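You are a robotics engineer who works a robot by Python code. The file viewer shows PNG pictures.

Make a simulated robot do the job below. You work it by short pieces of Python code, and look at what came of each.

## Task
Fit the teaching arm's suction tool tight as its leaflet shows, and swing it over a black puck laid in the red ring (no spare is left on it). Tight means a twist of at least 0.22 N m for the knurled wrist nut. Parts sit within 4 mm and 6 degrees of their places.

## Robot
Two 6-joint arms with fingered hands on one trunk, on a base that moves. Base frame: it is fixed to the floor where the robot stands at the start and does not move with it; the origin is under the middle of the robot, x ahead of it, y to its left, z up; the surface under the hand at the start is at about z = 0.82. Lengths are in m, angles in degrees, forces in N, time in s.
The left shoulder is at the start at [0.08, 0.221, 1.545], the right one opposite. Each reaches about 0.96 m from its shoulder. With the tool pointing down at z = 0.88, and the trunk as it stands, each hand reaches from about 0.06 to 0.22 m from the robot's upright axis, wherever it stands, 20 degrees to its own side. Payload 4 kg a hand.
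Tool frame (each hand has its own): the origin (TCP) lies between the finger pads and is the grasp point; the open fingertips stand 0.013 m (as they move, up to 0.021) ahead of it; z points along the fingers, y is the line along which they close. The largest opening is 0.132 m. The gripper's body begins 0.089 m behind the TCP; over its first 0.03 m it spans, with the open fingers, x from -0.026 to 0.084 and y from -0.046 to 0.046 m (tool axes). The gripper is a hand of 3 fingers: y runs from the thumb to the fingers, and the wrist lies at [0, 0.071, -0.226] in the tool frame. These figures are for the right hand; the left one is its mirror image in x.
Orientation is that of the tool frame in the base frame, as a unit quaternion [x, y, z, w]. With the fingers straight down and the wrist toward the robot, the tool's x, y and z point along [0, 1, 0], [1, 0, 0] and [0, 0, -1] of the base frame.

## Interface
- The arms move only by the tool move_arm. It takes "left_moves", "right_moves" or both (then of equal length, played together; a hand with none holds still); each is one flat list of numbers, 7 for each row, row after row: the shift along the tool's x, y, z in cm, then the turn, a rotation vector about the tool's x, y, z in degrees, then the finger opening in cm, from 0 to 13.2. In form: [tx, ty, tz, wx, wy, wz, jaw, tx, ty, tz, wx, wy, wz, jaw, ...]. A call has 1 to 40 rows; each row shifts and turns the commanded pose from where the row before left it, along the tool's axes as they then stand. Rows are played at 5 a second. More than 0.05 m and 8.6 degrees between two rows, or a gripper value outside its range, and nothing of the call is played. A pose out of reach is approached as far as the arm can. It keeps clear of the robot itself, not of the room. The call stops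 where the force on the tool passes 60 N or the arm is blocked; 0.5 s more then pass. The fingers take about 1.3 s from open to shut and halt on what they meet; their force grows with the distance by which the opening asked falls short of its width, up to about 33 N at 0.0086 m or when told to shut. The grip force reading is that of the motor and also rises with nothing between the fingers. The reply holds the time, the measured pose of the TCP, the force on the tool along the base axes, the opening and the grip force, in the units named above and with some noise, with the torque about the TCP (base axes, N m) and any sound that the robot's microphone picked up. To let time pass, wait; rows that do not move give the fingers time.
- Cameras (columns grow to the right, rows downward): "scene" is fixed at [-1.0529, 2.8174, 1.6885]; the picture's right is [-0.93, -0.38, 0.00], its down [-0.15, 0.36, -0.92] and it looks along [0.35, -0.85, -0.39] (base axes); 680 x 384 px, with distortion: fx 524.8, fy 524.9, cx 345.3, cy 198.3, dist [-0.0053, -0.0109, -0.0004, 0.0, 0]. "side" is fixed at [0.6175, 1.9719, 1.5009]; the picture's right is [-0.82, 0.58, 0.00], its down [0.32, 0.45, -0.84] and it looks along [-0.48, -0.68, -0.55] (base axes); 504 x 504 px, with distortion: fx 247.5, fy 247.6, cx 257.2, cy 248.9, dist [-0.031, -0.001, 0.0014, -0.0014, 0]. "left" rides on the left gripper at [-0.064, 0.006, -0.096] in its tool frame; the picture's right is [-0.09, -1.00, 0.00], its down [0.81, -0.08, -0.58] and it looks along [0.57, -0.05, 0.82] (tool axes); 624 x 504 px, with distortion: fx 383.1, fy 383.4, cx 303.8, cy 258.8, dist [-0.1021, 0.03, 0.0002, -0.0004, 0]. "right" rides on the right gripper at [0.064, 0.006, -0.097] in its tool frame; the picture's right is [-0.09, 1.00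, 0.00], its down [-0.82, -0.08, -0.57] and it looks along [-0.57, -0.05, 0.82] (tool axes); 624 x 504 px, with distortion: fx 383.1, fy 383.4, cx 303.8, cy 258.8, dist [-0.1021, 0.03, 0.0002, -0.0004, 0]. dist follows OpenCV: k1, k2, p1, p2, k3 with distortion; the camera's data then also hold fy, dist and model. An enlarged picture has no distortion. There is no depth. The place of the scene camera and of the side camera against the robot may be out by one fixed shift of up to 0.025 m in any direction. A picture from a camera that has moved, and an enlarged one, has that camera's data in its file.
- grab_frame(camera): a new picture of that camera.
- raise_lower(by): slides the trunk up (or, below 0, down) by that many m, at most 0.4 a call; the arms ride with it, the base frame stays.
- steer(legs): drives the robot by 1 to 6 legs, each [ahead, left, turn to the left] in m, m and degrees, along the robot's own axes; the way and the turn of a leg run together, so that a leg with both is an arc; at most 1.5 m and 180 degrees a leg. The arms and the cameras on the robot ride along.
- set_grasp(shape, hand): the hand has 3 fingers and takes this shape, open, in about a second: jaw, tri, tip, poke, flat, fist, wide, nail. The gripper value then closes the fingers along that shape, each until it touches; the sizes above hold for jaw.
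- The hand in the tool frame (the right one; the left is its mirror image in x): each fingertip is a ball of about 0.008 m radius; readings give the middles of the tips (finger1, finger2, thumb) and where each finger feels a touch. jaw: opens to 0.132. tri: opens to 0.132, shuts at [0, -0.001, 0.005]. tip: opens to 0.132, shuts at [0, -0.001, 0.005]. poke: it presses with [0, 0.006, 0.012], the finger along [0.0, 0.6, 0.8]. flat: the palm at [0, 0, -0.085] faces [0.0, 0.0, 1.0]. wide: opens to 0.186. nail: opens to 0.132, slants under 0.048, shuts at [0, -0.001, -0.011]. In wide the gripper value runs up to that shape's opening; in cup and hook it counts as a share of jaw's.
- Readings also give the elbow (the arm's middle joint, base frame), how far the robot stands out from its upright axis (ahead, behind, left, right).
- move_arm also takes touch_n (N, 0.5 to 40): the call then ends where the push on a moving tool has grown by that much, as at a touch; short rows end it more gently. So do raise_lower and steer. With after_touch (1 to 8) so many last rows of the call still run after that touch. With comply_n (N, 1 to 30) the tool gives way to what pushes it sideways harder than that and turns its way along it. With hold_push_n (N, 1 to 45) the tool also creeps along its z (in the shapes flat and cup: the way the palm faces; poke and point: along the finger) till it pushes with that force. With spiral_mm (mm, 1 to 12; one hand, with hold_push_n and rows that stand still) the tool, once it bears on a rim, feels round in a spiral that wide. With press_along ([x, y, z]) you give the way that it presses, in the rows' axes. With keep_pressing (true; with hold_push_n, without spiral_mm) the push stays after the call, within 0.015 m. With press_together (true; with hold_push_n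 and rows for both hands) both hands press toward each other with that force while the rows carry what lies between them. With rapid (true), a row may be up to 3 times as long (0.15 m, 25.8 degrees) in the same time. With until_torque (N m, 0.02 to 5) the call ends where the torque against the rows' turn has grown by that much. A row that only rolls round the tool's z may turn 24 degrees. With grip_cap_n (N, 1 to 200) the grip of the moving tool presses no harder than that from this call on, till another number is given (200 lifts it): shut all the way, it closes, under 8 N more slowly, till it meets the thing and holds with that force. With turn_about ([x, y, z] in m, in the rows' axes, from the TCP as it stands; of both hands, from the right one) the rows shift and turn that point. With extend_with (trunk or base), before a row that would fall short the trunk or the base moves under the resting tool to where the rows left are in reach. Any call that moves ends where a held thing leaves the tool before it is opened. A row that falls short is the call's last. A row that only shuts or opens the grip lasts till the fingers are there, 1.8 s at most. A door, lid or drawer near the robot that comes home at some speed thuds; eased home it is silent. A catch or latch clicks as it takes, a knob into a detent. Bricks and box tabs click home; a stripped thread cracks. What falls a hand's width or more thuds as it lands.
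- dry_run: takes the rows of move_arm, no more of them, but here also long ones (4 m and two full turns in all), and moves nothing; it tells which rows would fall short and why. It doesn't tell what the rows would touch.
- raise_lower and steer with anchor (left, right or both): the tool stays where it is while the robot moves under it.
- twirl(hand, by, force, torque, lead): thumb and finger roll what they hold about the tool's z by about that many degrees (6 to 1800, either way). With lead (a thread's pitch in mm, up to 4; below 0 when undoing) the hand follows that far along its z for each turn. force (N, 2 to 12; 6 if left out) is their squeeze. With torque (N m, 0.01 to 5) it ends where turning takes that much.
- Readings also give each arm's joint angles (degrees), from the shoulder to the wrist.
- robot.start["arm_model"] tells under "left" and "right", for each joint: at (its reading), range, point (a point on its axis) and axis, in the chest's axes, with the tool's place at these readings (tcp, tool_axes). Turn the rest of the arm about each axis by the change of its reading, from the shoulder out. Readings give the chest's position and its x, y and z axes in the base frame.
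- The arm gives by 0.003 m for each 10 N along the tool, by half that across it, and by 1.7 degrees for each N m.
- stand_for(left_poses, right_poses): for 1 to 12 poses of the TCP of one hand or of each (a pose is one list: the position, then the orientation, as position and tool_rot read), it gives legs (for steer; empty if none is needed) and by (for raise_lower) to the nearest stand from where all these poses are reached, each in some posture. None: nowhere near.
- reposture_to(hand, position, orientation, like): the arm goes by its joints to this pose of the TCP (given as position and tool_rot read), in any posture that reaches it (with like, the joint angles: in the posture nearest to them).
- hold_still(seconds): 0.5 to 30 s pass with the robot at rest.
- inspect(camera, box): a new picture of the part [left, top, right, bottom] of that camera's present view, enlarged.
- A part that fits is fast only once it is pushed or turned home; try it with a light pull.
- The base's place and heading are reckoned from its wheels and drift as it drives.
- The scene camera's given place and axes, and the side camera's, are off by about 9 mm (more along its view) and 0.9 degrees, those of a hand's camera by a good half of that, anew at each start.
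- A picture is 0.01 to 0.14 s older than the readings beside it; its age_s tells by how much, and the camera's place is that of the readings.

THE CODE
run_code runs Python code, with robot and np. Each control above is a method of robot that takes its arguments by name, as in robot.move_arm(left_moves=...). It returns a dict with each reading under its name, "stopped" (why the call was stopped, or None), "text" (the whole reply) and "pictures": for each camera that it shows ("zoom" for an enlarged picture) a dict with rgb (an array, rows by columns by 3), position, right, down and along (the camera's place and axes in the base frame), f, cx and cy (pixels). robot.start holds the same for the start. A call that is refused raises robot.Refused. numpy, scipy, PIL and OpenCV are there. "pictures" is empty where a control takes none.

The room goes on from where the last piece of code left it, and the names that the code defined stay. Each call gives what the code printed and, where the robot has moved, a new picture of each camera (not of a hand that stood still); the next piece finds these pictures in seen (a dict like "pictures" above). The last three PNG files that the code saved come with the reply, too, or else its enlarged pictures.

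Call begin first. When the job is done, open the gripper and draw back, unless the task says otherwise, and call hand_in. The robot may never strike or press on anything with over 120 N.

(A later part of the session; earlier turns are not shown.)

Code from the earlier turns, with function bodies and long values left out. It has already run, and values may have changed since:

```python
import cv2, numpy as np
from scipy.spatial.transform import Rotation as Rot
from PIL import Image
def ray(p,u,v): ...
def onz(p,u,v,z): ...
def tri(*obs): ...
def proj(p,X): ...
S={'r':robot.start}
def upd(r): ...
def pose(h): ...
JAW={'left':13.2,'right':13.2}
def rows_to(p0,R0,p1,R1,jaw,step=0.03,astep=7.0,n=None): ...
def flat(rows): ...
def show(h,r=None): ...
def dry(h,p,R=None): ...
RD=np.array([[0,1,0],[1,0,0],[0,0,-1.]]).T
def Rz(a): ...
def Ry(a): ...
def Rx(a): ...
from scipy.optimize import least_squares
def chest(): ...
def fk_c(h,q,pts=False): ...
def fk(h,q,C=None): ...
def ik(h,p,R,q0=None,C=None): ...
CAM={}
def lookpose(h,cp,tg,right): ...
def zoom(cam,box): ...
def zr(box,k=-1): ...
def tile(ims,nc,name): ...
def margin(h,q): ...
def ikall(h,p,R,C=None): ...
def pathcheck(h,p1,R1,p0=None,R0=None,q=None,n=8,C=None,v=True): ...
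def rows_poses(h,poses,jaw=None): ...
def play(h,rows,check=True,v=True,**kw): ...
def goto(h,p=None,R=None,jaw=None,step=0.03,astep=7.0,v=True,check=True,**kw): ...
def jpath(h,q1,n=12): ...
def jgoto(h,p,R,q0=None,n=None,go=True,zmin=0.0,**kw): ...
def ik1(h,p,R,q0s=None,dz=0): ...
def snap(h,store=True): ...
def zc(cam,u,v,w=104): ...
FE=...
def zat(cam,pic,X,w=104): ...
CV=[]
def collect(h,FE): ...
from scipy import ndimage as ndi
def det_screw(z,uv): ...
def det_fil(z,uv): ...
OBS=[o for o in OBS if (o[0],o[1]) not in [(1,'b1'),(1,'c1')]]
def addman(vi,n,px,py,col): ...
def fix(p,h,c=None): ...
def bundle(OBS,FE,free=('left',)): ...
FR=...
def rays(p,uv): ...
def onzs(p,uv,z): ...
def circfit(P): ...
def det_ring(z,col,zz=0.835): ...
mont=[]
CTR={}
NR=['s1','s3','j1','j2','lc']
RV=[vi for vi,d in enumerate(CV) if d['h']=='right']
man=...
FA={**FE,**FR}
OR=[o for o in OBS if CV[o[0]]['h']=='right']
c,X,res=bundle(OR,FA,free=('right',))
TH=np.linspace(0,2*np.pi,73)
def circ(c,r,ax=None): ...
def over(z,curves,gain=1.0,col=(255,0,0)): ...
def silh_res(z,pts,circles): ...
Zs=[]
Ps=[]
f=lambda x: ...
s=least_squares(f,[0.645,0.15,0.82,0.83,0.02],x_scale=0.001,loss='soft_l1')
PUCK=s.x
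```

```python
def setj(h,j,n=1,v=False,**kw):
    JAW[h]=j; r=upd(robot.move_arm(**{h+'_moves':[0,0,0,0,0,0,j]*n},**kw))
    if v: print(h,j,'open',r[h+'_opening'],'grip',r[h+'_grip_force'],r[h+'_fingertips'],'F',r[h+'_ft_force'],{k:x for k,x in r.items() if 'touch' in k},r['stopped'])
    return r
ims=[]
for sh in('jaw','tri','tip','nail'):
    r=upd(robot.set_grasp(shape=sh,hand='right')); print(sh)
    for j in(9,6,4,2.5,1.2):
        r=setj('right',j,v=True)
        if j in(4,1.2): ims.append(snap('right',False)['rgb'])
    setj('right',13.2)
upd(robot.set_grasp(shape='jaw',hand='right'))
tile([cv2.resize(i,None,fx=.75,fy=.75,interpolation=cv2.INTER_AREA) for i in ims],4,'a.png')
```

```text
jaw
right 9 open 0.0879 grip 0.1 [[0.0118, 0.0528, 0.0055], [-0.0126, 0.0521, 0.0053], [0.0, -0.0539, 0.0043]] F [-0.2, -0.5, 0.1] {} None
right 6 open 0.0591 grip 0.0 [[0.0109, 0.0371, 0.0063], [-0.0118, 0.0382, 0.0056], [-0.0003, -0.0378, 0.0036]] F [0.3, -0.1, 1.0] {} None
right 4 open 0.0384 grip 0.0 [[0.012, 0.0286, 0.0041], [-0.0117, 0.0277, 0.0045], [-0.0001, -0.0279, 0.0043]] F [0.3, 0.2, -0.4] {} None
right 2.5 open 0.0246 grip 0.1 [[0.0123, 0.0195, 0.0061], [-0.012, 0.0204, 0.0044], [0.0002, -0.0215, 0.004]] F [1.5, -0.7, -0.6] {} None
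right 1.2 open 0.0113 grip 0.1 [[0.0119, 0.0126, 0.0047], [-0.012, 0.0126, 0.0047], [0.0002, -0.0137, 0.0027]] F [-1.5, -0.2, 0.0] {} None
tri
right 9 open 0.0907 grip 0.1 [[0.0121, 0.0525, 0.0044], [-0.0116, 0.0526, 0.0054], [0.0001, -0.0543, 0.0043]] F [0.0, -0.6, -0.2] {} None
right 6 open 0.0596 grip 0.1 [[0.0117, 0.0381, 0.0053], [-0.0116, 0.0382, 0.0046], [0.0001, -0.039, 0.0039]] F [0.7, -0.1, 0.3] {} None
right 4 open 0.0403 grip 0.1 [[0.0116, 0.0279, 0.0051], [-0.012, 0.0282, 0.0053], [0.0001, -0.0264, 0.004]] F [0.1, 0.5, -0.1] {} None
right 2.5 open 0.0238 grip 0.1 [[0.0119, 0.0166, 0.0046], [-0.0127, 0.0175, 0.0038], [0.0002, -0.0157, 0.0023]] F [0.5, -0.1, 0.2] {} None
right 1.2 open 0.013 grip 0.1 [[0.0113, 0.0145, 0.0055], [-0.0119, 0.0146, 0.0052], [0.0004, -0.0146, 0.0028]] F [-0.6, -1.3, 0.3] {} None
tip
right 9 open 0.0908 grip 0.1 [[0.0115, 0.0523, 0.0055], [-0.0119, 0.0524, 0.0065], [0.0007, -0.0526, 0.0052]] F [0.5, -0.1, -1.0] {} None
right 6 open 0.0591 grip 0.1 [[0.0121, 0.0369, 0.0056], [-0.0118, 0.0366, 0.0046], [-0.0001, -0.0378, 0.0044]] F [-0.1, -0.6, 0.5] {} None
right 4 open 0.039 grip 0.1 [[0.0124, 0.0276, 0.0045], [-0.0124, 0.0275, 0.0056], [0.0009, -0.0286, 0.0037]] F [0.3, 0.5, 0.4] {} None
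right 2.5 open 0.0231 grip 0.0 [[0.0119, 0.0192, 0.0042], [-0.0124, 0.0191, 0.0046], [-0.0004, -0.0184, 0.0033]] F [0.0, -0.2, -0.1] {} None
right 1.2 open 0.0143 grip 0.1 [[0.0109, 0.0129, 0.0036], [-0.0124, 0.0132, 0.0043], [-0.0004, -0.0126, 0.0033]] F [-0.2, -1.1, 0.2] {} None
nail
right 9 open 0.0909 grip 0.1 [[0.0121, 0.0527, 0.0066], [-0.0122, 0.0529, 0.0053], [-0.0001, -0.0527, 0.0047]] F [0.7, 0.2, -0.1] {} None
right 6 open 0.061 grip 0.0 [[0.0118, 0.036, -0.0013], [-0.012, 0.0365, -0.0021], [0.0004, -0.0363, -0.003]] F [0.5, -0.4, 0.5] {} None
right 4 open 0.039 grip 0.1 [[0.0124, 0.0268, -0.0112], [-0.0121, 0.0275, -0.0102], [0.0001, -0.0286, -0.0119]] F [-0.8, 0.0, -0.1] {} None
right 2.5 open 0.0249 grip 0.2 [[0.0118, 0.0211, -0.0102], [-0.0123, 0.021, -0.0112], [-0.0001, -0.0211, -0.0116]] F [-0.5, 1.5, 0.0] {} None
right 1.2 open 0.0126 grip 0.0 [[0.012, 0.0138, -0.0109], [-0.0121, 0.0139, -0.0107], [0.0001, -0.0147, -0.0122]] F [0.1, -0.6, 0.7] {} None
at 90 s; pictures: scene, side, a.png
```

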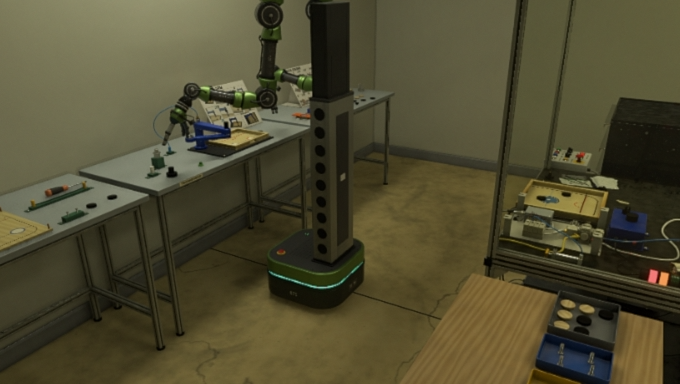

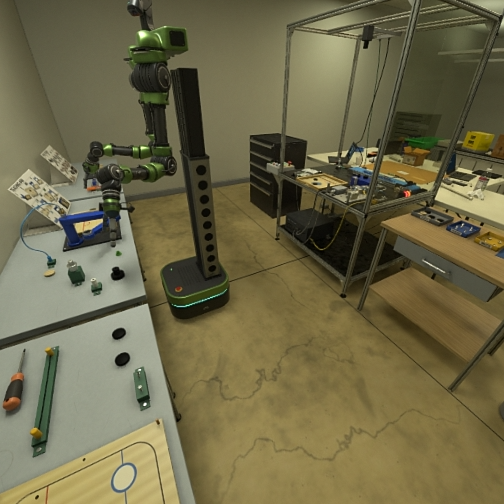

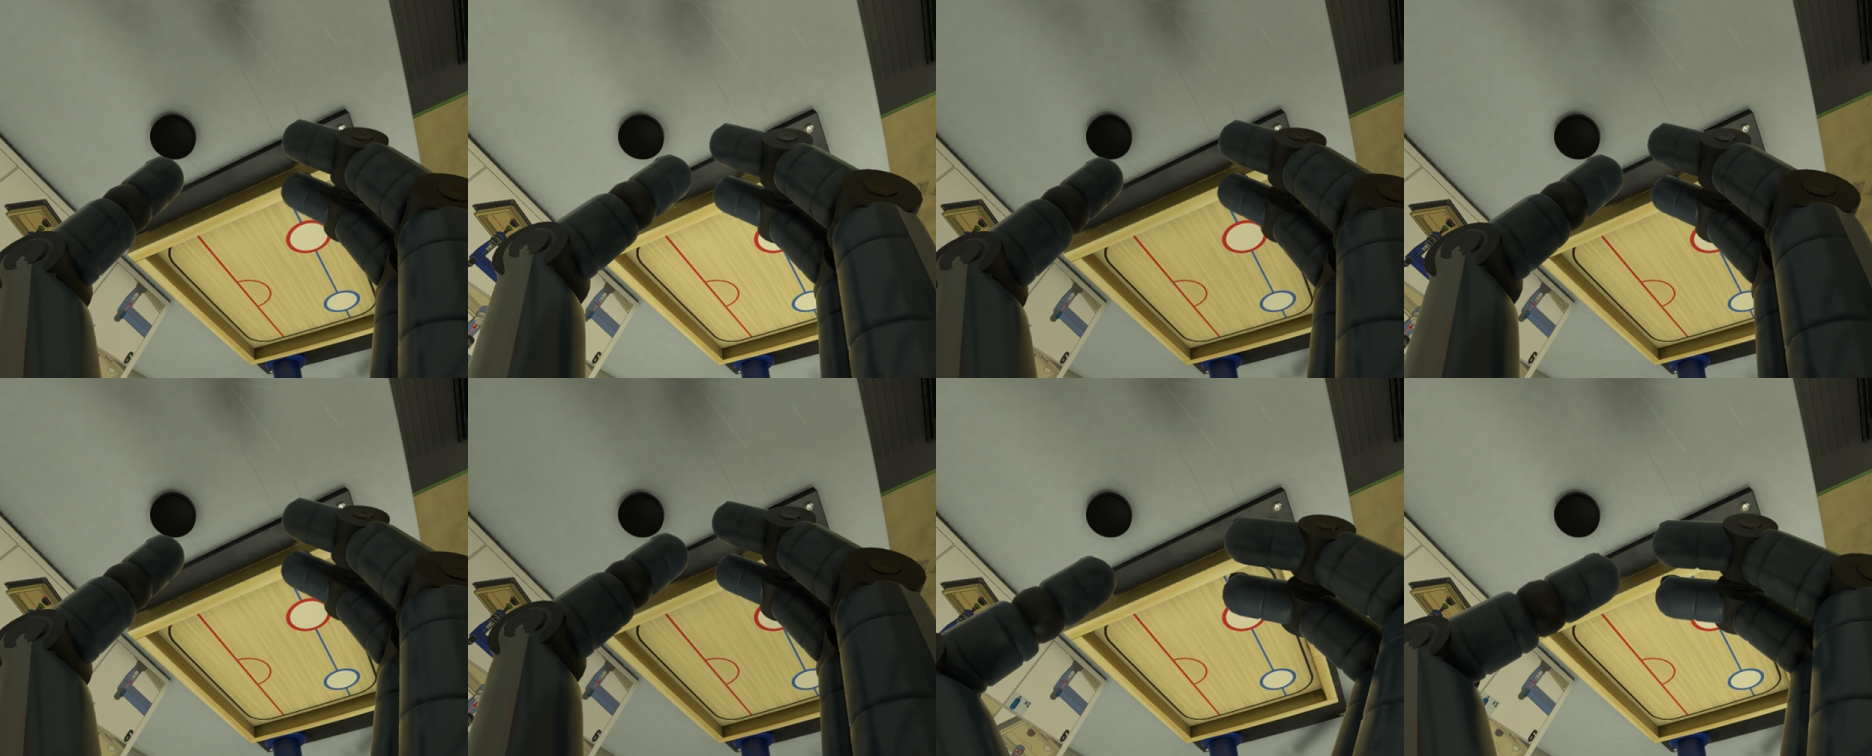

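```python
Vr=[fix(CV[i]['pic'],'right') for i in RV]
print('back right top',tri((Vr[1],114,271),(Vr[4],210,324),(Vr[0],269,284),(Vr[5],171,339)))
print('back left top',tri((Vr[1],366,452),(Vr[4],466,366),(Vr[0],520,338),(Vr[5],335,488)))
print('front right top',tri((Vr[0],347,17),(Vr[2],293,9),(Vr[3],93,75),(Vr[5],467,209)))
print('inner front right',tri((Vr[0],360,50),(Vr[2],302,43),(Vr[3],131,98),(Vr[5],453,234)))
JAW['right']=13.2
Rg=Rz(150)@RD
pg=np.array([PUCK[0],PUCK[1],0])-Rg@np.array([0,0.0013,0])
goto('right',[pg[0],pg[1],0.88],Rg,jaw=5.6)
```

```text
back right top (array([0.7659, 0.2152, 0.8517]), [0.0018, 0.0011, 0.0012, 0.0016])
back left top (array([0.7937, 0.5095, 0.8553]), [0.0014, 0.0015, 0.0023, 0.0018])
front right top (array([0.5253, 0.2398, 0.8534]), [0.001, 0.0005, 0.0003, 0.0007])
inner front right (array([0.5419, 0.2525, 0.8529]), [0.0024, 0.0023, 0.0024, 0.0024])
right t 91.8 pos [0.6457, 0.1486, 0.8779] rot [-0.504, 0.864, 0.002, 0.001] F [-0.5, -0.1, -0.7] T [-0.02, 0.03, -0.03] open 0.0602 grip 12.7 J [-3.5, 2.5, 0.0, 82.6, -21.8, -50.4, -144.4] stopped None
at 92 s; pictures: scene, right, side
```

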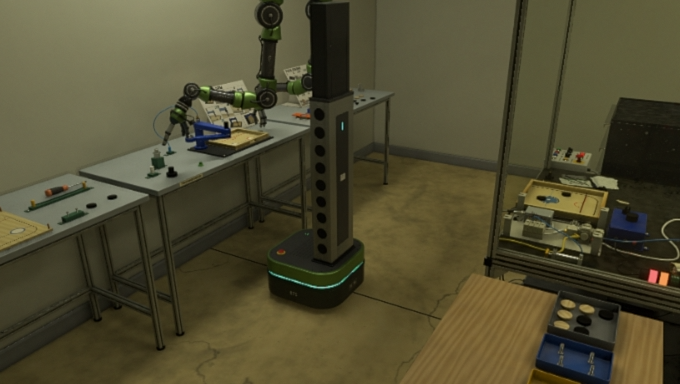

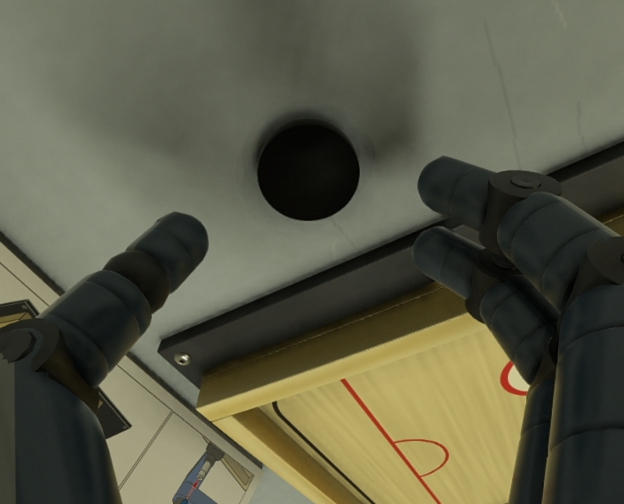

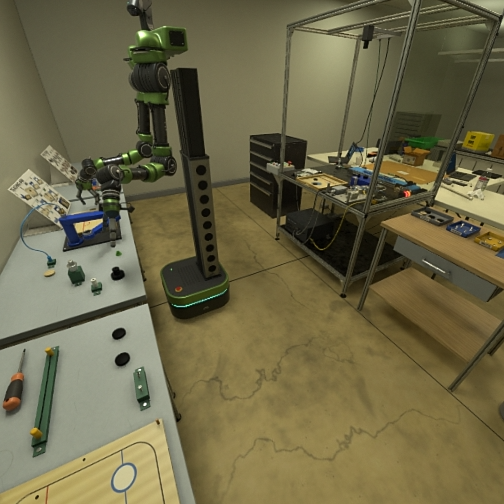

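```python
def meas(h,n=4,v=False):
    P=[];Q=[];F=[];T=[];tips=[]
    for i in range(n):
        r=upd(robot.hold_still(seconds=0.5)); P.append(r[h+'_position']);Q.append(r[h+'_tool_rot']);F.append(r[h+'_ft_force']);T.append(r[h+'_torque']);tips.append(r[h+'_fingertips'])
    P=np.array(P); R=Rot.from_quat(Q).mean()
    if v: print(P,np.array(Q),np.array(F))
    S['r']=dict(S['r']); S['r'][h+'_position']=P.mean(0).round(5).tolist(); S['r'][h+'_tool_rot']=R.as_quat().round(5).tolist()
    S['F']=np.mean(F,0);S['T']=np.mean(T,0);S['tips']=np.mean(tips,0)
    return P.mean(0),R.as_matrix()
p,R=meas('right',8,True)
for i in range(3):
    pic=robot.grab_frame(camera='right')['pictures']['right']; print(pic['position'],pic['along'],R.T@(pic['position']-p)); robot.hold_still(seconds=0.5)
pic=fix(pic,'right')
cv=[circ((PUCK[0],PUCK[1],PUCK[3]),0.02)]
for tp in S['tips']:
    c_=p+R@tp; cv.append(circ(c_,0.008,c_-pic['position']))
z=fix(zoom('right',[130,80,490,370]),'right')
Image.fromarray(over(z,cv,1.5)).save('a.png')
```

```text
[[0.6458 0.1486 0.878 ]
 [0.6455 0.1487 0.8782]
 [0.6455 0.1487 0.8782]
 [0.6456 0.1487 0.8782]
 [0.6456 0.1487 0.8782]
 [0.6456 0.1486 0.8782]
 [0.6456 0.1486 0.8782]
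 [0.6456 0.1487 0.8782]] [[-0.504  0.864  0.002  0.002]
 [-0.504  0.864  0.002  0.002]
 [-0.504  0.864  0.002  0.002]
 [-0.504  0.864  0.002  0.002]
 [-0.504  0.864  0.002  0.002]
 [-0.504  0.864  0.002  0.002]
 [-0.504  0.864  0.002  0.002]
 [-0.504  0.864  0.002  0.002]] [[ 0.2 -0.1 -0.7]
 [ 0.3  0.6 -0.1]
 [-0.3 -0.5 -1. ]
 [ 0.8  0.1 -1.1]
 [ 0.1 -0.2  0. ]
 [ 0.1  0.3  0.4]
 [ 0.1  0.2 -0.1]
 [ 0.7  0.1 -0.3]]
[0.6094 0.095  0.9758] [ 0.3311  0.4752 -0.8152] [ 0.064   0.0052 -0.098 ]
[0.6094 0.095  0.9758] [ 0.3311  0.4752 -0.8152] [ 0.064   0.0052 -0.098 ]
[0.6094 0.095  0.9758] [ 0.3311  0.4752 -0.8152] [ 0.064   0.0052 -0.098 ]
at 97 s; pictures: scene, right, side, a.png
```

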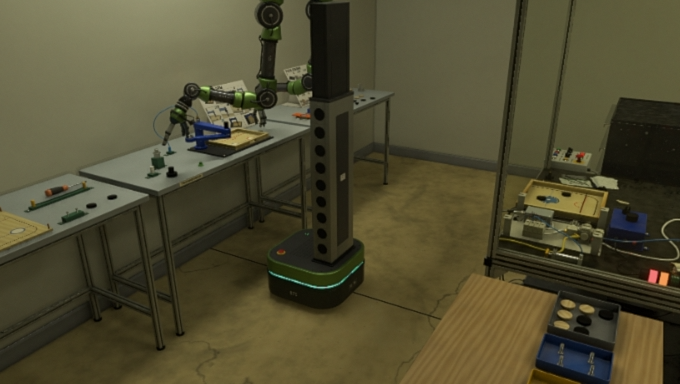

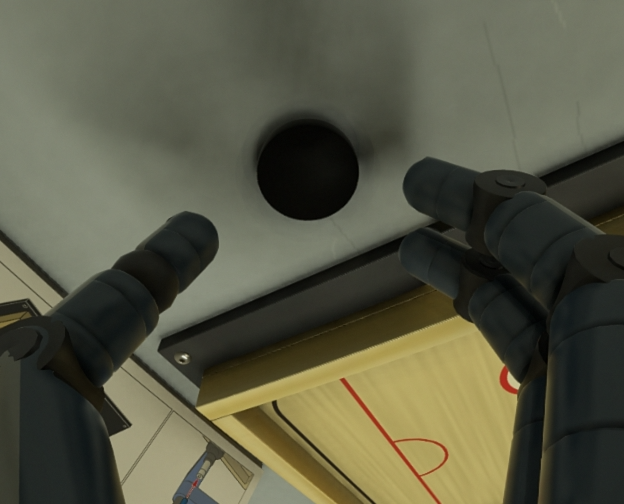

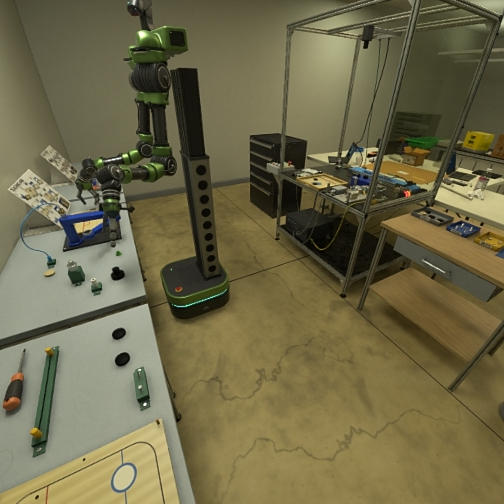

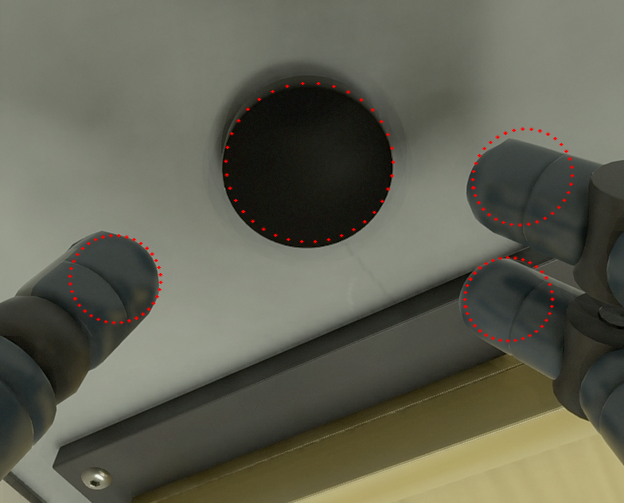

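```python
for d in CV:
    p,R=d['pose'];pic=d['pic']; Rc=np.stack([pic['right'],pic['down'],pic['along']],1)
    print(d['h'],R.T@(pic['position']-p)*1000, np.degrees(Rot.from_matrix(R.T@Rc@CAM[d['h']][1].T).as_rotvec()))
goto('right',[pg[0],pg[1],0.842],Rg,jaw=5.6)
meas('right',1); show('right')
r=goto('right',[pg[0],pg[1],0.828],Rg,step=0.002,touch_n=3)
print(r['text'])
```

```text
left [-62.3749   4.9352 -96.7757] [ 0.0845 -0.0444 -0.1181]
left [-63.9192   6.7208 -96.5657] [ 0.0559 -0.1058  0.0916]
left [-64.0459   8.4164 -96.4703] [-0.0173 -0.1005  0.0852]
left [-65.9584   6.48   -96.9422] [ 0.154  -0.0541  0.1589]
left [-65.701    7.9428 -96.965 ] [-0.0357 -0.0368 -0.0004]
right [ 65.2796   5.198  -97.133 ] [-0.1055 -0.1008 -0.0428]
right [ 65.7667   6.0978 -97.0157] [-0.0083  0.0823  0.1608]
right [ 64.9906   7.5542 -96.5615] [0.0665 0.2014 0.044 ]
right [ 65.2719   6.5183 -96.8408] [ 0.0041 -0.0319  0.0624]
right [ 65.6643   6.5796 -96.9115] [ 0.0034 -0.0018 -0.04  ]
right [ 64.4199   6.5754 -94.1531] [-0.1637  0.0401 -0.0102]
right t 98.4 pos [0.6475, 0.148, 0.8429] rot [-0.498, 0.867, 0.0, -0.002] F [0.4, 0.2, -0.3] T [-0.03, 0.0, -0.01] open 0.0547 grip 0.0 J [-3.8, 4.5, 0.0, 74.0, -25.3, -44.7, -139.6] stopped None
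right t 98.9 pos [0.6479, 0.1478, 0.8429] rot [0.49808, -0.86713, 0.0, 0.002] F [0.1, -0.3, -0.2] T [0.0, 0.0, -0.02] open 0.0547 grip 0.1 J [-3.7, 4.5, 0.0, 74.0, -25.2, -44.8, -139.6] stopped None
right t 100.8 pos [0.6493, 0.1488, 0.8347] rot [-0.498, 0.867, 0.001, -0.002] F [0.0, -0.9, 0.4] T [-0.02, 0.01, -0.01] open 0.0554 grip 0.0 J [-3.9, 5.1, 0.0, 71.9, -25.8, -43.6, -138.6] stopped stopped in row 7 (right hand): the force on the tool changed by as much as was asked; the commanded pose now lies on the row's line, as far along as the tool got
clock: 100.8
left_position: [0.6029, 0.9486, 1.001]
left_tool_rot: [0.988, 0.001, 0.154, 0.0]
left_ft_force: [0.9, 1.0, 0.8]
left_torque: [-0.02, 0.03, 0.01]
left_opening: 0.1321
left_grip_force: 0.1
left_shape: jaw
left_fingertips: [[-0.0119, 0.074, 0.0042], [0.0117, 0.0743, 0.0052], [-0.0003, -0.0748, 0.0042]]
left_joint angles: [45.4, -0.4, 0.0, 104.5, -22.4, -66.9, -120.6]
left_elbow: [0.2661, 0.6652, 1.1689]
right_position: [0.6493, 0.1488, 0.8347]
right_tool_rot: [-0.498, 0.867, 0.001, -0.002]
right_ft_force: [0.0, -0.9, 0.4]
right_torque: [-0.02, 0.01, -0.01]
right_opening: 0.0554
right_grip_force: 0.0
right_shape: jaw
right_fingertips: [[0.0123, 0.0366, 0.0067], [-0.0125, 0.0365, 0.0063], [0.0003, -0.0366, 0.0034]]
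right_joint angles: [-3.9, 5.1, 0.0, 71.9, -25.8, -43.6, -138.6]
right_elbow: [0.2594, 0.2017, 1.1741]
right joints allow a turn about the tool's z of: [330.0, -20.0]
trunk travel left (down, up): [-0.798, 0.042]
robot x, y, heading: [0.1349, 0.4292, -6.1]
stands out: [0.612, 0.29, 0.654, 0.305]
chest position: [0.14, 0.4306, 1.5455]
chest axes: [[0.994, -0.1092, -0.002], [0.1092, 0.994, -0.0005], [0.0021, 0.0003, 1.0]]
stopped in row 7 (right hand): the force on the tool changed by as much as was asked; the commanded pose now lies on the row's line, as far along as the tool got
at 101 s; pictures: scene, right, side
```

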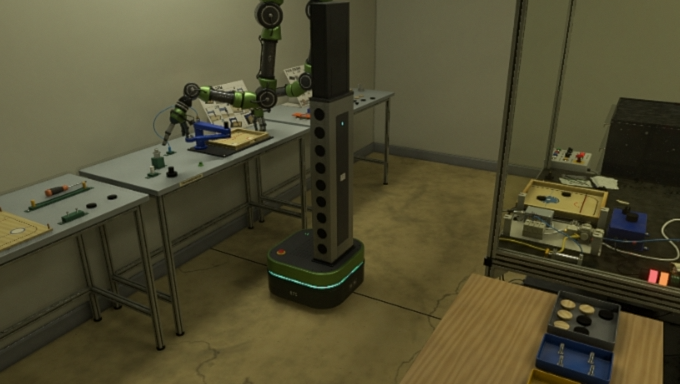

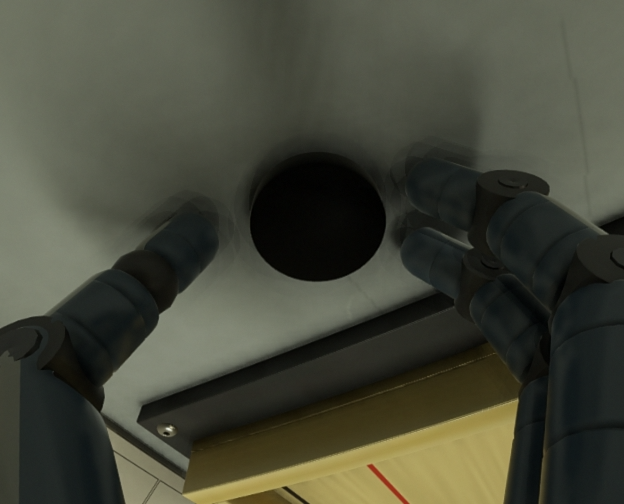

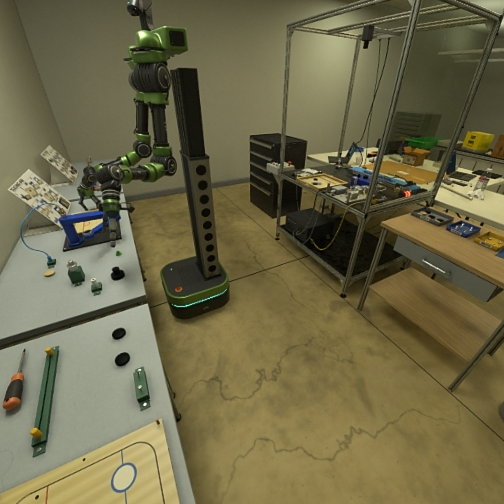

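```python
CT={'right':np.array([0.064,0.006,-0.097]),'left':np.array([-0.064,0.006,-0.096])}
def cpose(h,pic=None):
    pic=pic or robot.grab_frame(camera=h)['pictures'][h]
    Rc=Rot.from_matrix(np.stack([pic['right'],pic['down'],pic['along']],1)).as_matrix()
    R=Rot.from_matrix(Rc@CAM[h][1].T).as_matrix()
    return pic['position']-R@CT[h],R
print(cpose('right')[0])
def rel(h,d=(0,0,0),w=(0,0,0),jaw=None,n=1,extra=0,v=True,**kw):
    # shift d (m) in base axes, turn w (deg) in base axes
    p0,R0=pose(h)
    if jaw is not None: JAW[h]=jaw
    rows=rows_to(p0,R0,p0+np.array(d,float),Rot.from_rotvec(np.radians(w)).as_matrix()@R0,JAW[h],n=n)+[[0,0,0,0,0,0,JAW[h]]]*extra
    return play(h,rows,False,v,**kw)
rel('right',Rg@np.array([0,0.0012,0]))
r=setj('right',2.8,v=True,grip_cap_n=14); print(r['text'][r['text'].find('right_position'):][:700])
rel('right',[0,0,0.02],n=4)
```

```text
[0.6487 0.1499 0.8349]
right t 101.4 pos [0.6478, 0.15, 0.8353] rot [-0.498, 0.867, 0.0, -0.002] F [-0.1, -0.7, 0.9] T [0.02, 0.03, -0.03] open 0.055 grip 0.0 J [-3.9, 4.8, 0.0, 72.3, -25.9, -43.6, -138.6] stopped None
right 2.8 open 0.036 grip 14.4 [[0.0122, 0.0254, 0.0054], [-0.0124, 0.0253, 0.0048], [0.0, -0.0248, 0.0033]] F [0.3, -0.8, 0.7] {'right_touch': [[0.0088, 0.02, 0.005], [-0.0091, 0.0203, 0.005], [0.0005, -0.0189, 0.0032]]} None
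right_position: [0.6477, 0.15, 0.835]
right_tool_rot: [-0.498, 0.867, 0.0, -0.002]
right_ft_force: [0.3, -0.8, 0.7]
right_mean force: [-0.09, 0.1, 0.57]
right_torque: [-0.01, -0.03, 0.0]
right_opening: 0.036
right_grip_force: 14.4
right_shape: jaw
right_fingertips: [[0.0122, 0.0254, 0.0054], [-0.0124, 0.0253, 0.0048], [0.0, -0.0248, 0.0033]]
right_touch: [[0.0088, 0.02, 0.005], [-0.0091, 0.0203, 0.005], [0.0005, -0.0189, 0.0032]]
right_joint angles: [-3.9, 4.8, 0.0, 72.3, -25.9, -43.6, -138.5]
right_elbow: [0.2617, 0.198, 1.1753]
right joints allow a turn about the tool's z of: [330.0, -20.0]
trunk travel left (down, up): [-0.798, 0.042]
robot x, y, heading: [0.1349, 0.4292, -6.1]
stands out
right t 103.8 pos [0.6474, 0.1489, 0.8537] rot [-0.498, 0.867, 0.0, -0.002] F [0.8, 0.2, -0.7] T [0.0, -0.02, -0.02] open 0.0359 grip 14.6 J [-3.9, 3.8, 0.0, 76.8, -24.5, -46.7, -140.6] stopped None
at 104 s; pictures: scene, right, side
```

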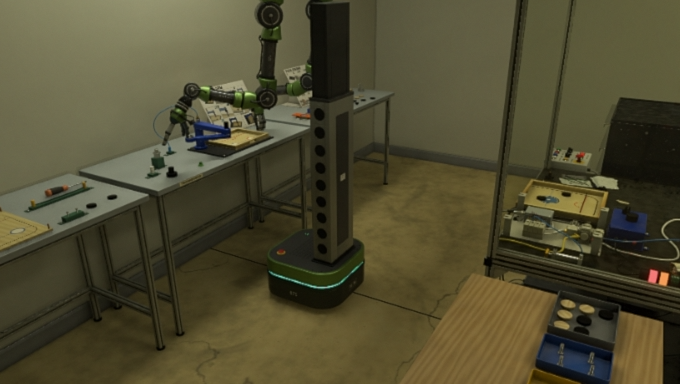

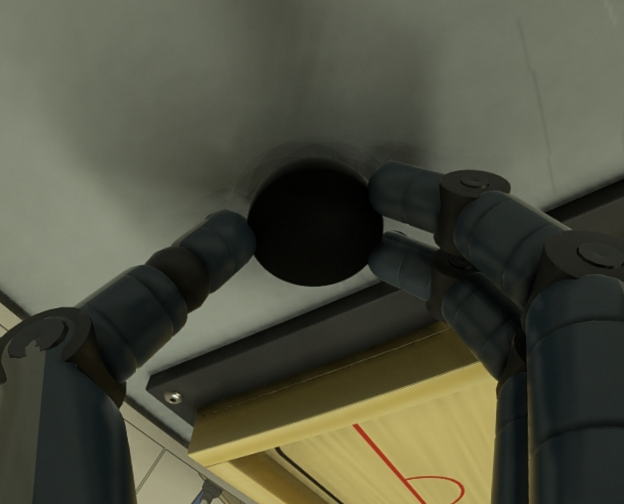

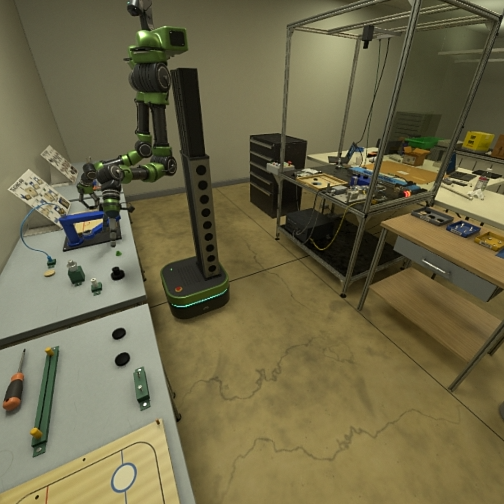

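```python
z=fix(zoom('right',[215,140,415,302]),'right'); p,R=cpose('right',None)
cv=[circ(p+R@np.array([0,0.002,zz]),0.02,R[:,2]) for zz in(0.004,0.014)]
Image.fromarray(over(z,cv,2.2)).save('a.png')
zoom_=zoom('scene',[245,115,290,145])
```

```text
at 104 s; pictures: a.png
```

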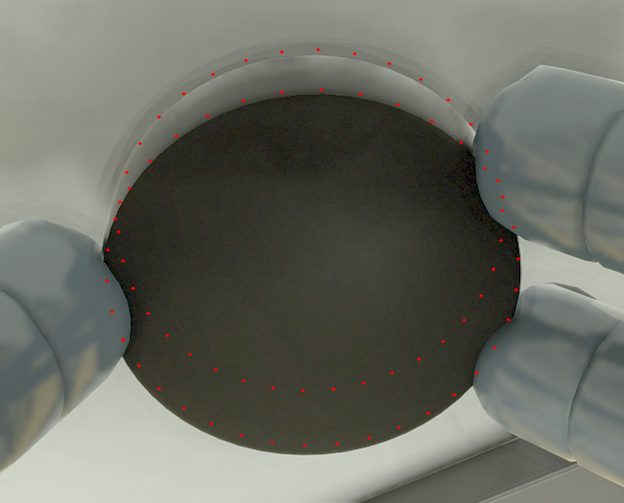

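```python
rel('right',[0,0,0.028],n=3)
Rp=Rz(105)@RD
pr=FR['red']-Rp@np.array([-0.0003,0.002,0])
goto('right',[pr[0],pr[1],0.882],Rp,step=0.015,astep=4)
goto('right',[pr[0],pr[1],0.862],Rp,step=0.007)
meas('right',1)
z=fix(zoom('right',[195,110,435,304]),'right'); p,R=cpose('right'); print(p,pr)
cv=[circ(FR['red'],0.021),circ(FR['red'],0.0255)]
Image.fromarray(over(z,cv,1.3,(0,0,255))).save('a.png')
```

```text
right t 104.9 pos [0.6471, 0.1481, 0.8812] rot [-0.498, 0.867, 0.0, -0.002] F [-0.4, -0.8, -0.2] T [0.0, 0.02, -0.02] open 0.0359 grip 13.8 J [-3.7, 2.6, 0.0, 82.9, -22.6, -51.2, -143.4] stopped None
right t 107.7 pos [0.6013, 0.3215, 0.8842] rot [-0.133, 0.991, -0.002, 0.002] F [0.0, 1.2, -0.4] T [0.0, 0.02, -0.01] open 0.0359 grip 13.5 J [-32.1, 8.7, 0.0, 75.8, -39.4, -92.4, -78.1] stopped None
right t 108.9 pos [0.5988, 0.3198, 0.861] rot [-0.128, 0.992, 0.004, 0.0] F [-0.3, -0.2, -0.1] T [0.0, 0.0, 0.04] open 0.0359 grip 14.5 J [-31.7, 9.3, 0.0, 71.4, -38.8, -89.4, -75.7] stopped None
[0.5977 0.3191 0.8597] [0.5993 0.3198 0.8354]
at 109 s; pictures: scene, right, side, a.png
```

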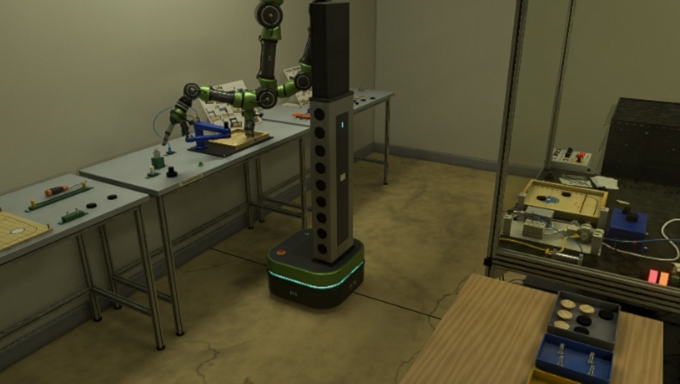

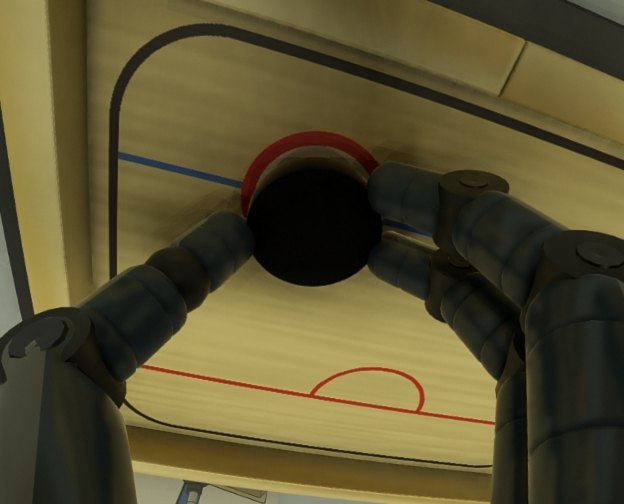

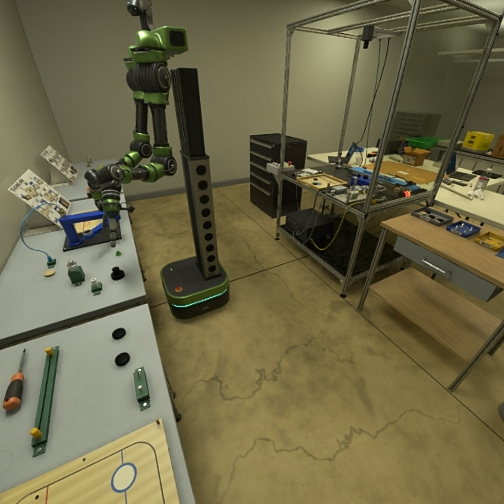

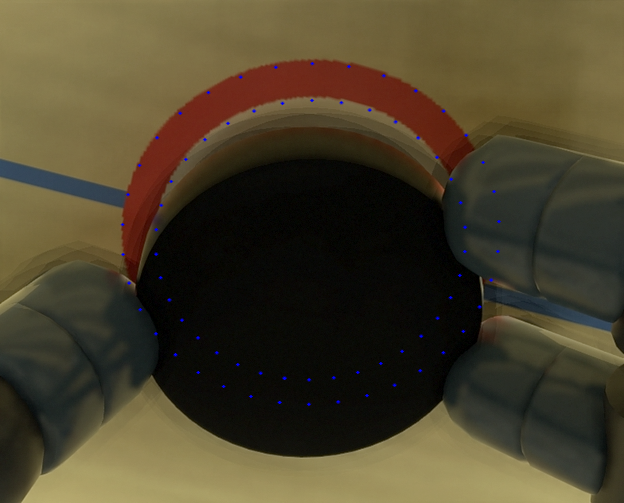

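```python
def servo(h,p,R=None,it=2,tol=0.0004,v=True):
    for i in range(it+1):
        pc,Rc=cpose(h); d=np.array(p,float)-pc; w=np.zeros(3) if R is None else np.degrees(Rot.from_matrix(R@Rc.T).as_rotvec())
        if i==it or (np.linalg.norm(d)<tol and np.linalg.norm(w)<0.3): break
        n=max(1,int(np.ceil(np.linalg.norm(d)/0.01)),int(np.ceil(np.linalg.norm(w)/4)))
        rel(h,d,w,n=n,extra=2,v=False)
    if v: print('servo',h,pc,'err mm',(d*1000).round(2),'deg',w.round(2))
    return pc,Rc
servo('right',[pr[0],pr[1],0.856],Rp)
r=rel('right',[0,0,-0.012],n=10,touch_n=2.5)
print(cpose('right')[0])
setj('right',5.2,v=True)
rel('right',[0,0,0.04],n=4)
setj('right',9)
goto('right',[0.585,0.31,0.95],Rp)
meas('right',1)
pic=snap('right',False); z=fix(zat('right',pic,FR['red'],130),'right')
Image.fromarray(over(z,[circ(FR['red']+[0,0,0.01],0.02),circ(FR['red'],0.021)],1.3,(0,0,255))).save('a.png')
```

```text
servo right [0.6007 0.3185 0.8563] err mm [-1.37  1.3  -0.29] deg [0.1  0.01 0.4 ]
right t 113.0 pos [0.6006, 0.3198, 0.8502] rot [-0.127, 0.992, -0.002, -0.001] F [-0.4, 0.5, 0.2] T [-0.01, -0.01, 0.03] open 0.0355 grip 14.2 J [-31.9, 10.4, 0.0, 67.9, -39.3, -87.9, -74.2] stopped stopped in row 9 (right hand): the force on the tool changed by as much as was asked; the commanded pose now lies on the row's line, as far along as the tool got
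[0.6002 0.3198 0.8487]
right 5.2 open 0.0515 grip 0.1 [[0.0122, 0.0327, 0.0045], [-0.0117, 0.0334, 0.005], [-0.0002, -0.0341, 0.0032]] F [0.4, -0.8, -0.4] {} None
right t 115.6 pos [0.6001, 0.32, 0.8898] rot [-0.127, 0.992, -0.002, -0.001] F [-0.3, -0.4, 0.9] T [0.01, -0.03, 0.03] open 0.0514 grip 0.1 J [-31.9, 8.4, 0.0, 77.2, -39.4, -93.6, -78.8] stopped None
right t 117.5 pos [0.5858, 0.3089, 0.9523] rot [-0.132, 0.991, 0.003, 0.002] F [-1.0, 0.0, -0.5] T [0.01, 0.02, -0.01] open 0.0884 grip 0.1 J [-31.2, 4.4, 0.0, 92.5, -39.9, -101.2, -86.7] stopped None
at 118 s; pictures: scene, right, side, a.png
```

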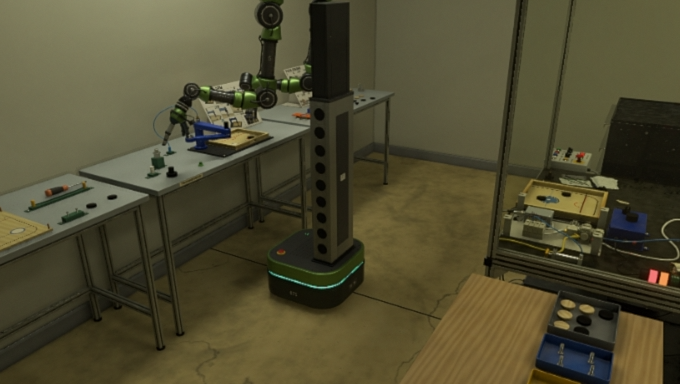

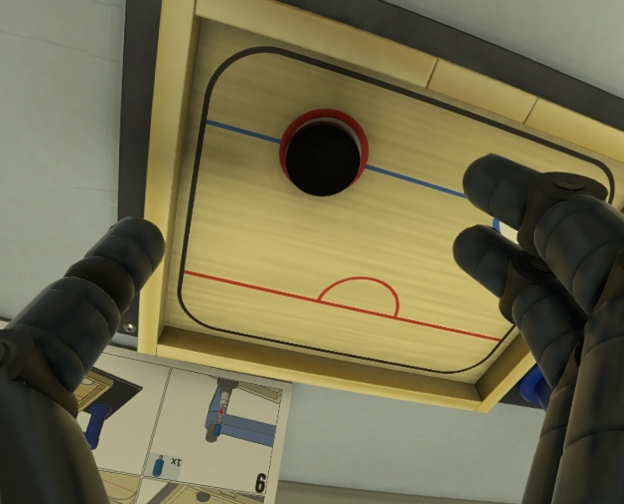

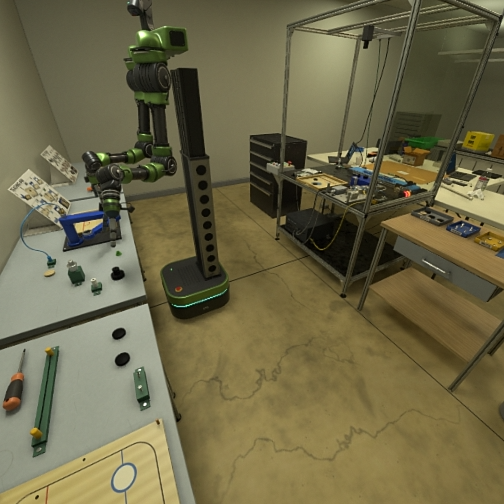

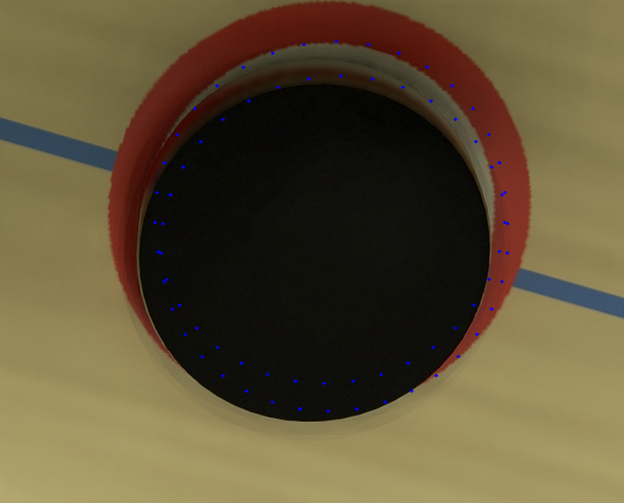

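```python
def edgepts(z,C,ctr,sign=0,w=12,chan=None,sig=1.0,minq=0.0):
    im=z['rgb'].astype(np.float32); g=im.mean(2) if chan is None else chan(im)
    g=cv2.GaussianBlur(g,(0,0),sig)
    uv=proj(z,C); tn=np.gradient(uv,axis=0); nn=np.c_[tn[:,1],-tn[:,0]]; nn/=np.linalg.norm(nn,axis=1,keepdims=True)
    c=proj(z,ctr)[0]
    if np.mean(((uv-c)*nn).sum(1))<0: nn=-nn
    s=np.arange(-w,w+.01,.25); out=[];q=[]
    for a,n_ in zip(uv,nn):
        pts=a+s[:,None]*n_
        if pts.min()<1 or pts[:,0].max()>g.shape[1]-2 or pts[:,1].max()>g.shape[0]-2: continue
        d=np.gradient(ndi.map_coordinates(g,[pts[:,1],pts[:,0]],order=3))*4; d=np.abs(d) if sign==0 else d*sign
        i=np.argmax(d)
        if 0<i<len(s)-1 and d[i]>minq: out.append(pts[i]);q.append(d[i])
    return np.array(out).reshape(-1,2),np.array(q)
def arc(c,r,a0=0,a1=360,n=60):
    t=np.radians(np.linspace(a0,a1,n)); return np.array(c,float)+r*np.c_[np.cos(t),np.sin(t),0*t]
def puckoff(z,guess=(0,0)):
    c=FR['red']
    e,q=edgepts(z,arc(c,0.025,n=120),c,-1,25,lambda im:im[...,0]-im[...,1],minq=3); P=onzs(z,e,c[2]); x1,e1=circfit(P)
    c2=c+[guess[0],guess[1],0.01]
    e,q=edgepts(z,arc(c2,0.02,n=120),c2,1,22,lambda im:np.log(im.mean(2)+10)*50,minq=2); x2,e2=circfit(onzs(z,e,c2[2]))
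    print('ring',x1,round(e1,2),'puck',x2,round(e2,2),'off mm',(x2-x1)[:2]*1000)
    return x1,x2
puckoff(z)
```

```text
ring [0.5992 0.3205 0.0253] 0.02 puck [0.6006 0.3197 0.0203] 0.01 off mm [ 1.3393 -0.7605]
at 118 s; pictures: none, as the robot has not moved
```

```python
goto('right',[0.585,0.31,0.99],Rp,jaw=13.2)
jgoto('right',[0.58,0.36,1.06],Rz(160)@Rx(-15)@RD,zmin=0.98)
meas('right',1); TR1=snap('right')
goto('left',[0.60,0.92,1.08],Rz(-100)@Rx(15)@RD)
jgoto('left',[0.57,0.76,1.13],Rz(-130)@Rx(10)@RD,zmin=1.06)
meas('left',1); TL1=snap('left')
```

```text
right t 118.9 pos [0.5841, 0.3104, 0.9889] rot [-0.131, 0.991, -0.002, -0.001] F [0.3, -0.7, -0.4] T [-0.06, -0.01, -0.01] open 0.1321 grip 0.1 J [-31.6, 5.0, 0.0, 97.9, -41.5, -106.3, -90.8] stopped None
q [ -28.9   -5.4    0.   120.2  -17.3  -76.2 -133.6] path min [0.5793 0.3194 0.9939] max [0.5827 0.36   1.06  ]
right t 122.1 pos [0.5809, 0.3584, 1.0595] rot [-0.568, 0.812, 0.075, 0.108] F [0.6, 0.4, -0.5] T [0.0, 0.03, 0.0] open 0.1321 grip 0.1 J [-28.8, -5.8, 0.0, 120.8, -17.3, -76.1, -133.5] stopped None
left t 123.8 pos [0.5993, 0.9206, 1.0794] rot [0.988, -0.087, 0.131, 0.012] F [-0.1, -1.1, 0.9] T [0.03, 0.02, -0.04] open 0.1321 grip 0.0 J [43.4, 0.7, 0.0, 117.5, -17.2, -79.2, -134.5] stopped None
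q [  25.5   -8.7    0.   137.1  -12.4  -89.  -149.9] path min [0.57   0.76   1.0955] max [0.5978 0.8634 1.13  ]
left t 125.5 pos [0.5701, 0.7612, 1.1289] rot [0.937, -0.34, 0.081, 0.026] F [-1.1, -1.0, -0.2] T [0.0, 0.0, -0.01] open 0.1321 grip 0.1 J [25.6, -9.3, 0.0, 137.7, -12.8, -88.8, -149.9] stopped None
at 126 s; pictures: scene, right, left, side
```

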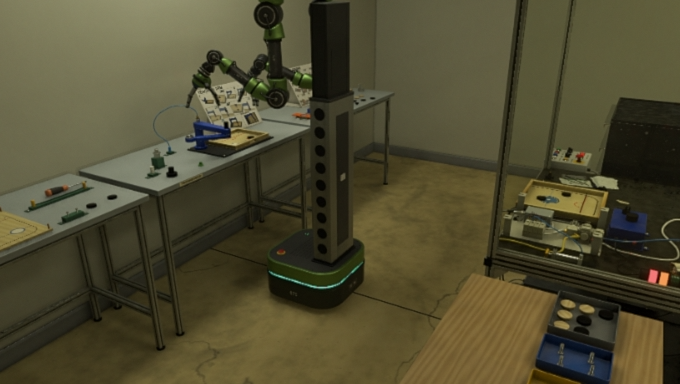

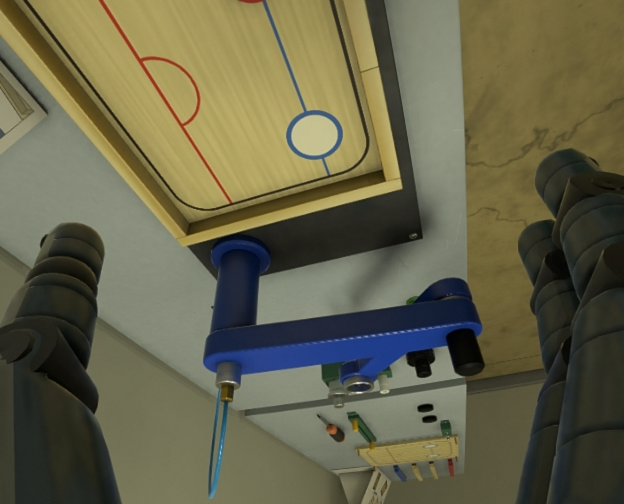

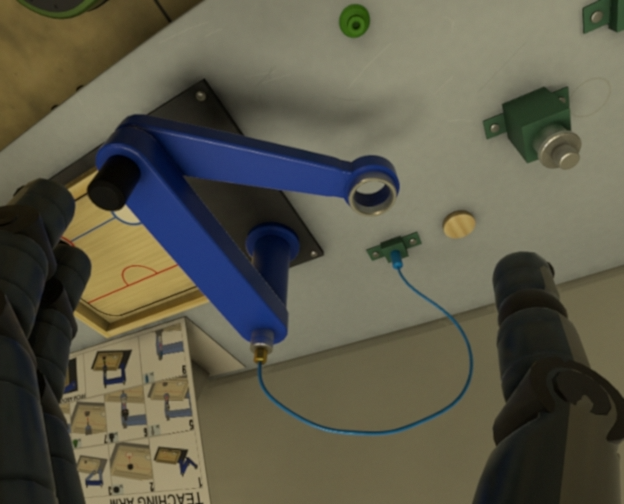

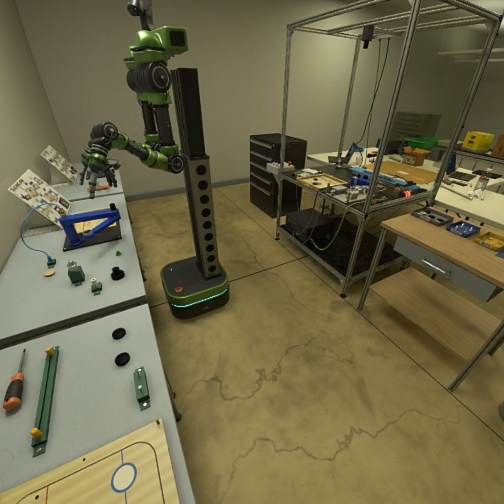

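```python
ZL=[fix(zc('left',*a),'left') for a in [(115,170,130),(262,335,104),(372,186,104)]]
ZR=[fix(zc('right',*a),'right') for a in [(458,328,130),(226,372,104),(358,375,104)]]
tile([(255*(z['rgb']/255.)**0.7).astype(np.uint8) for z in ZL+ZR],3,'a.png')
```

```text
at 126 s; pictures: a.png
```

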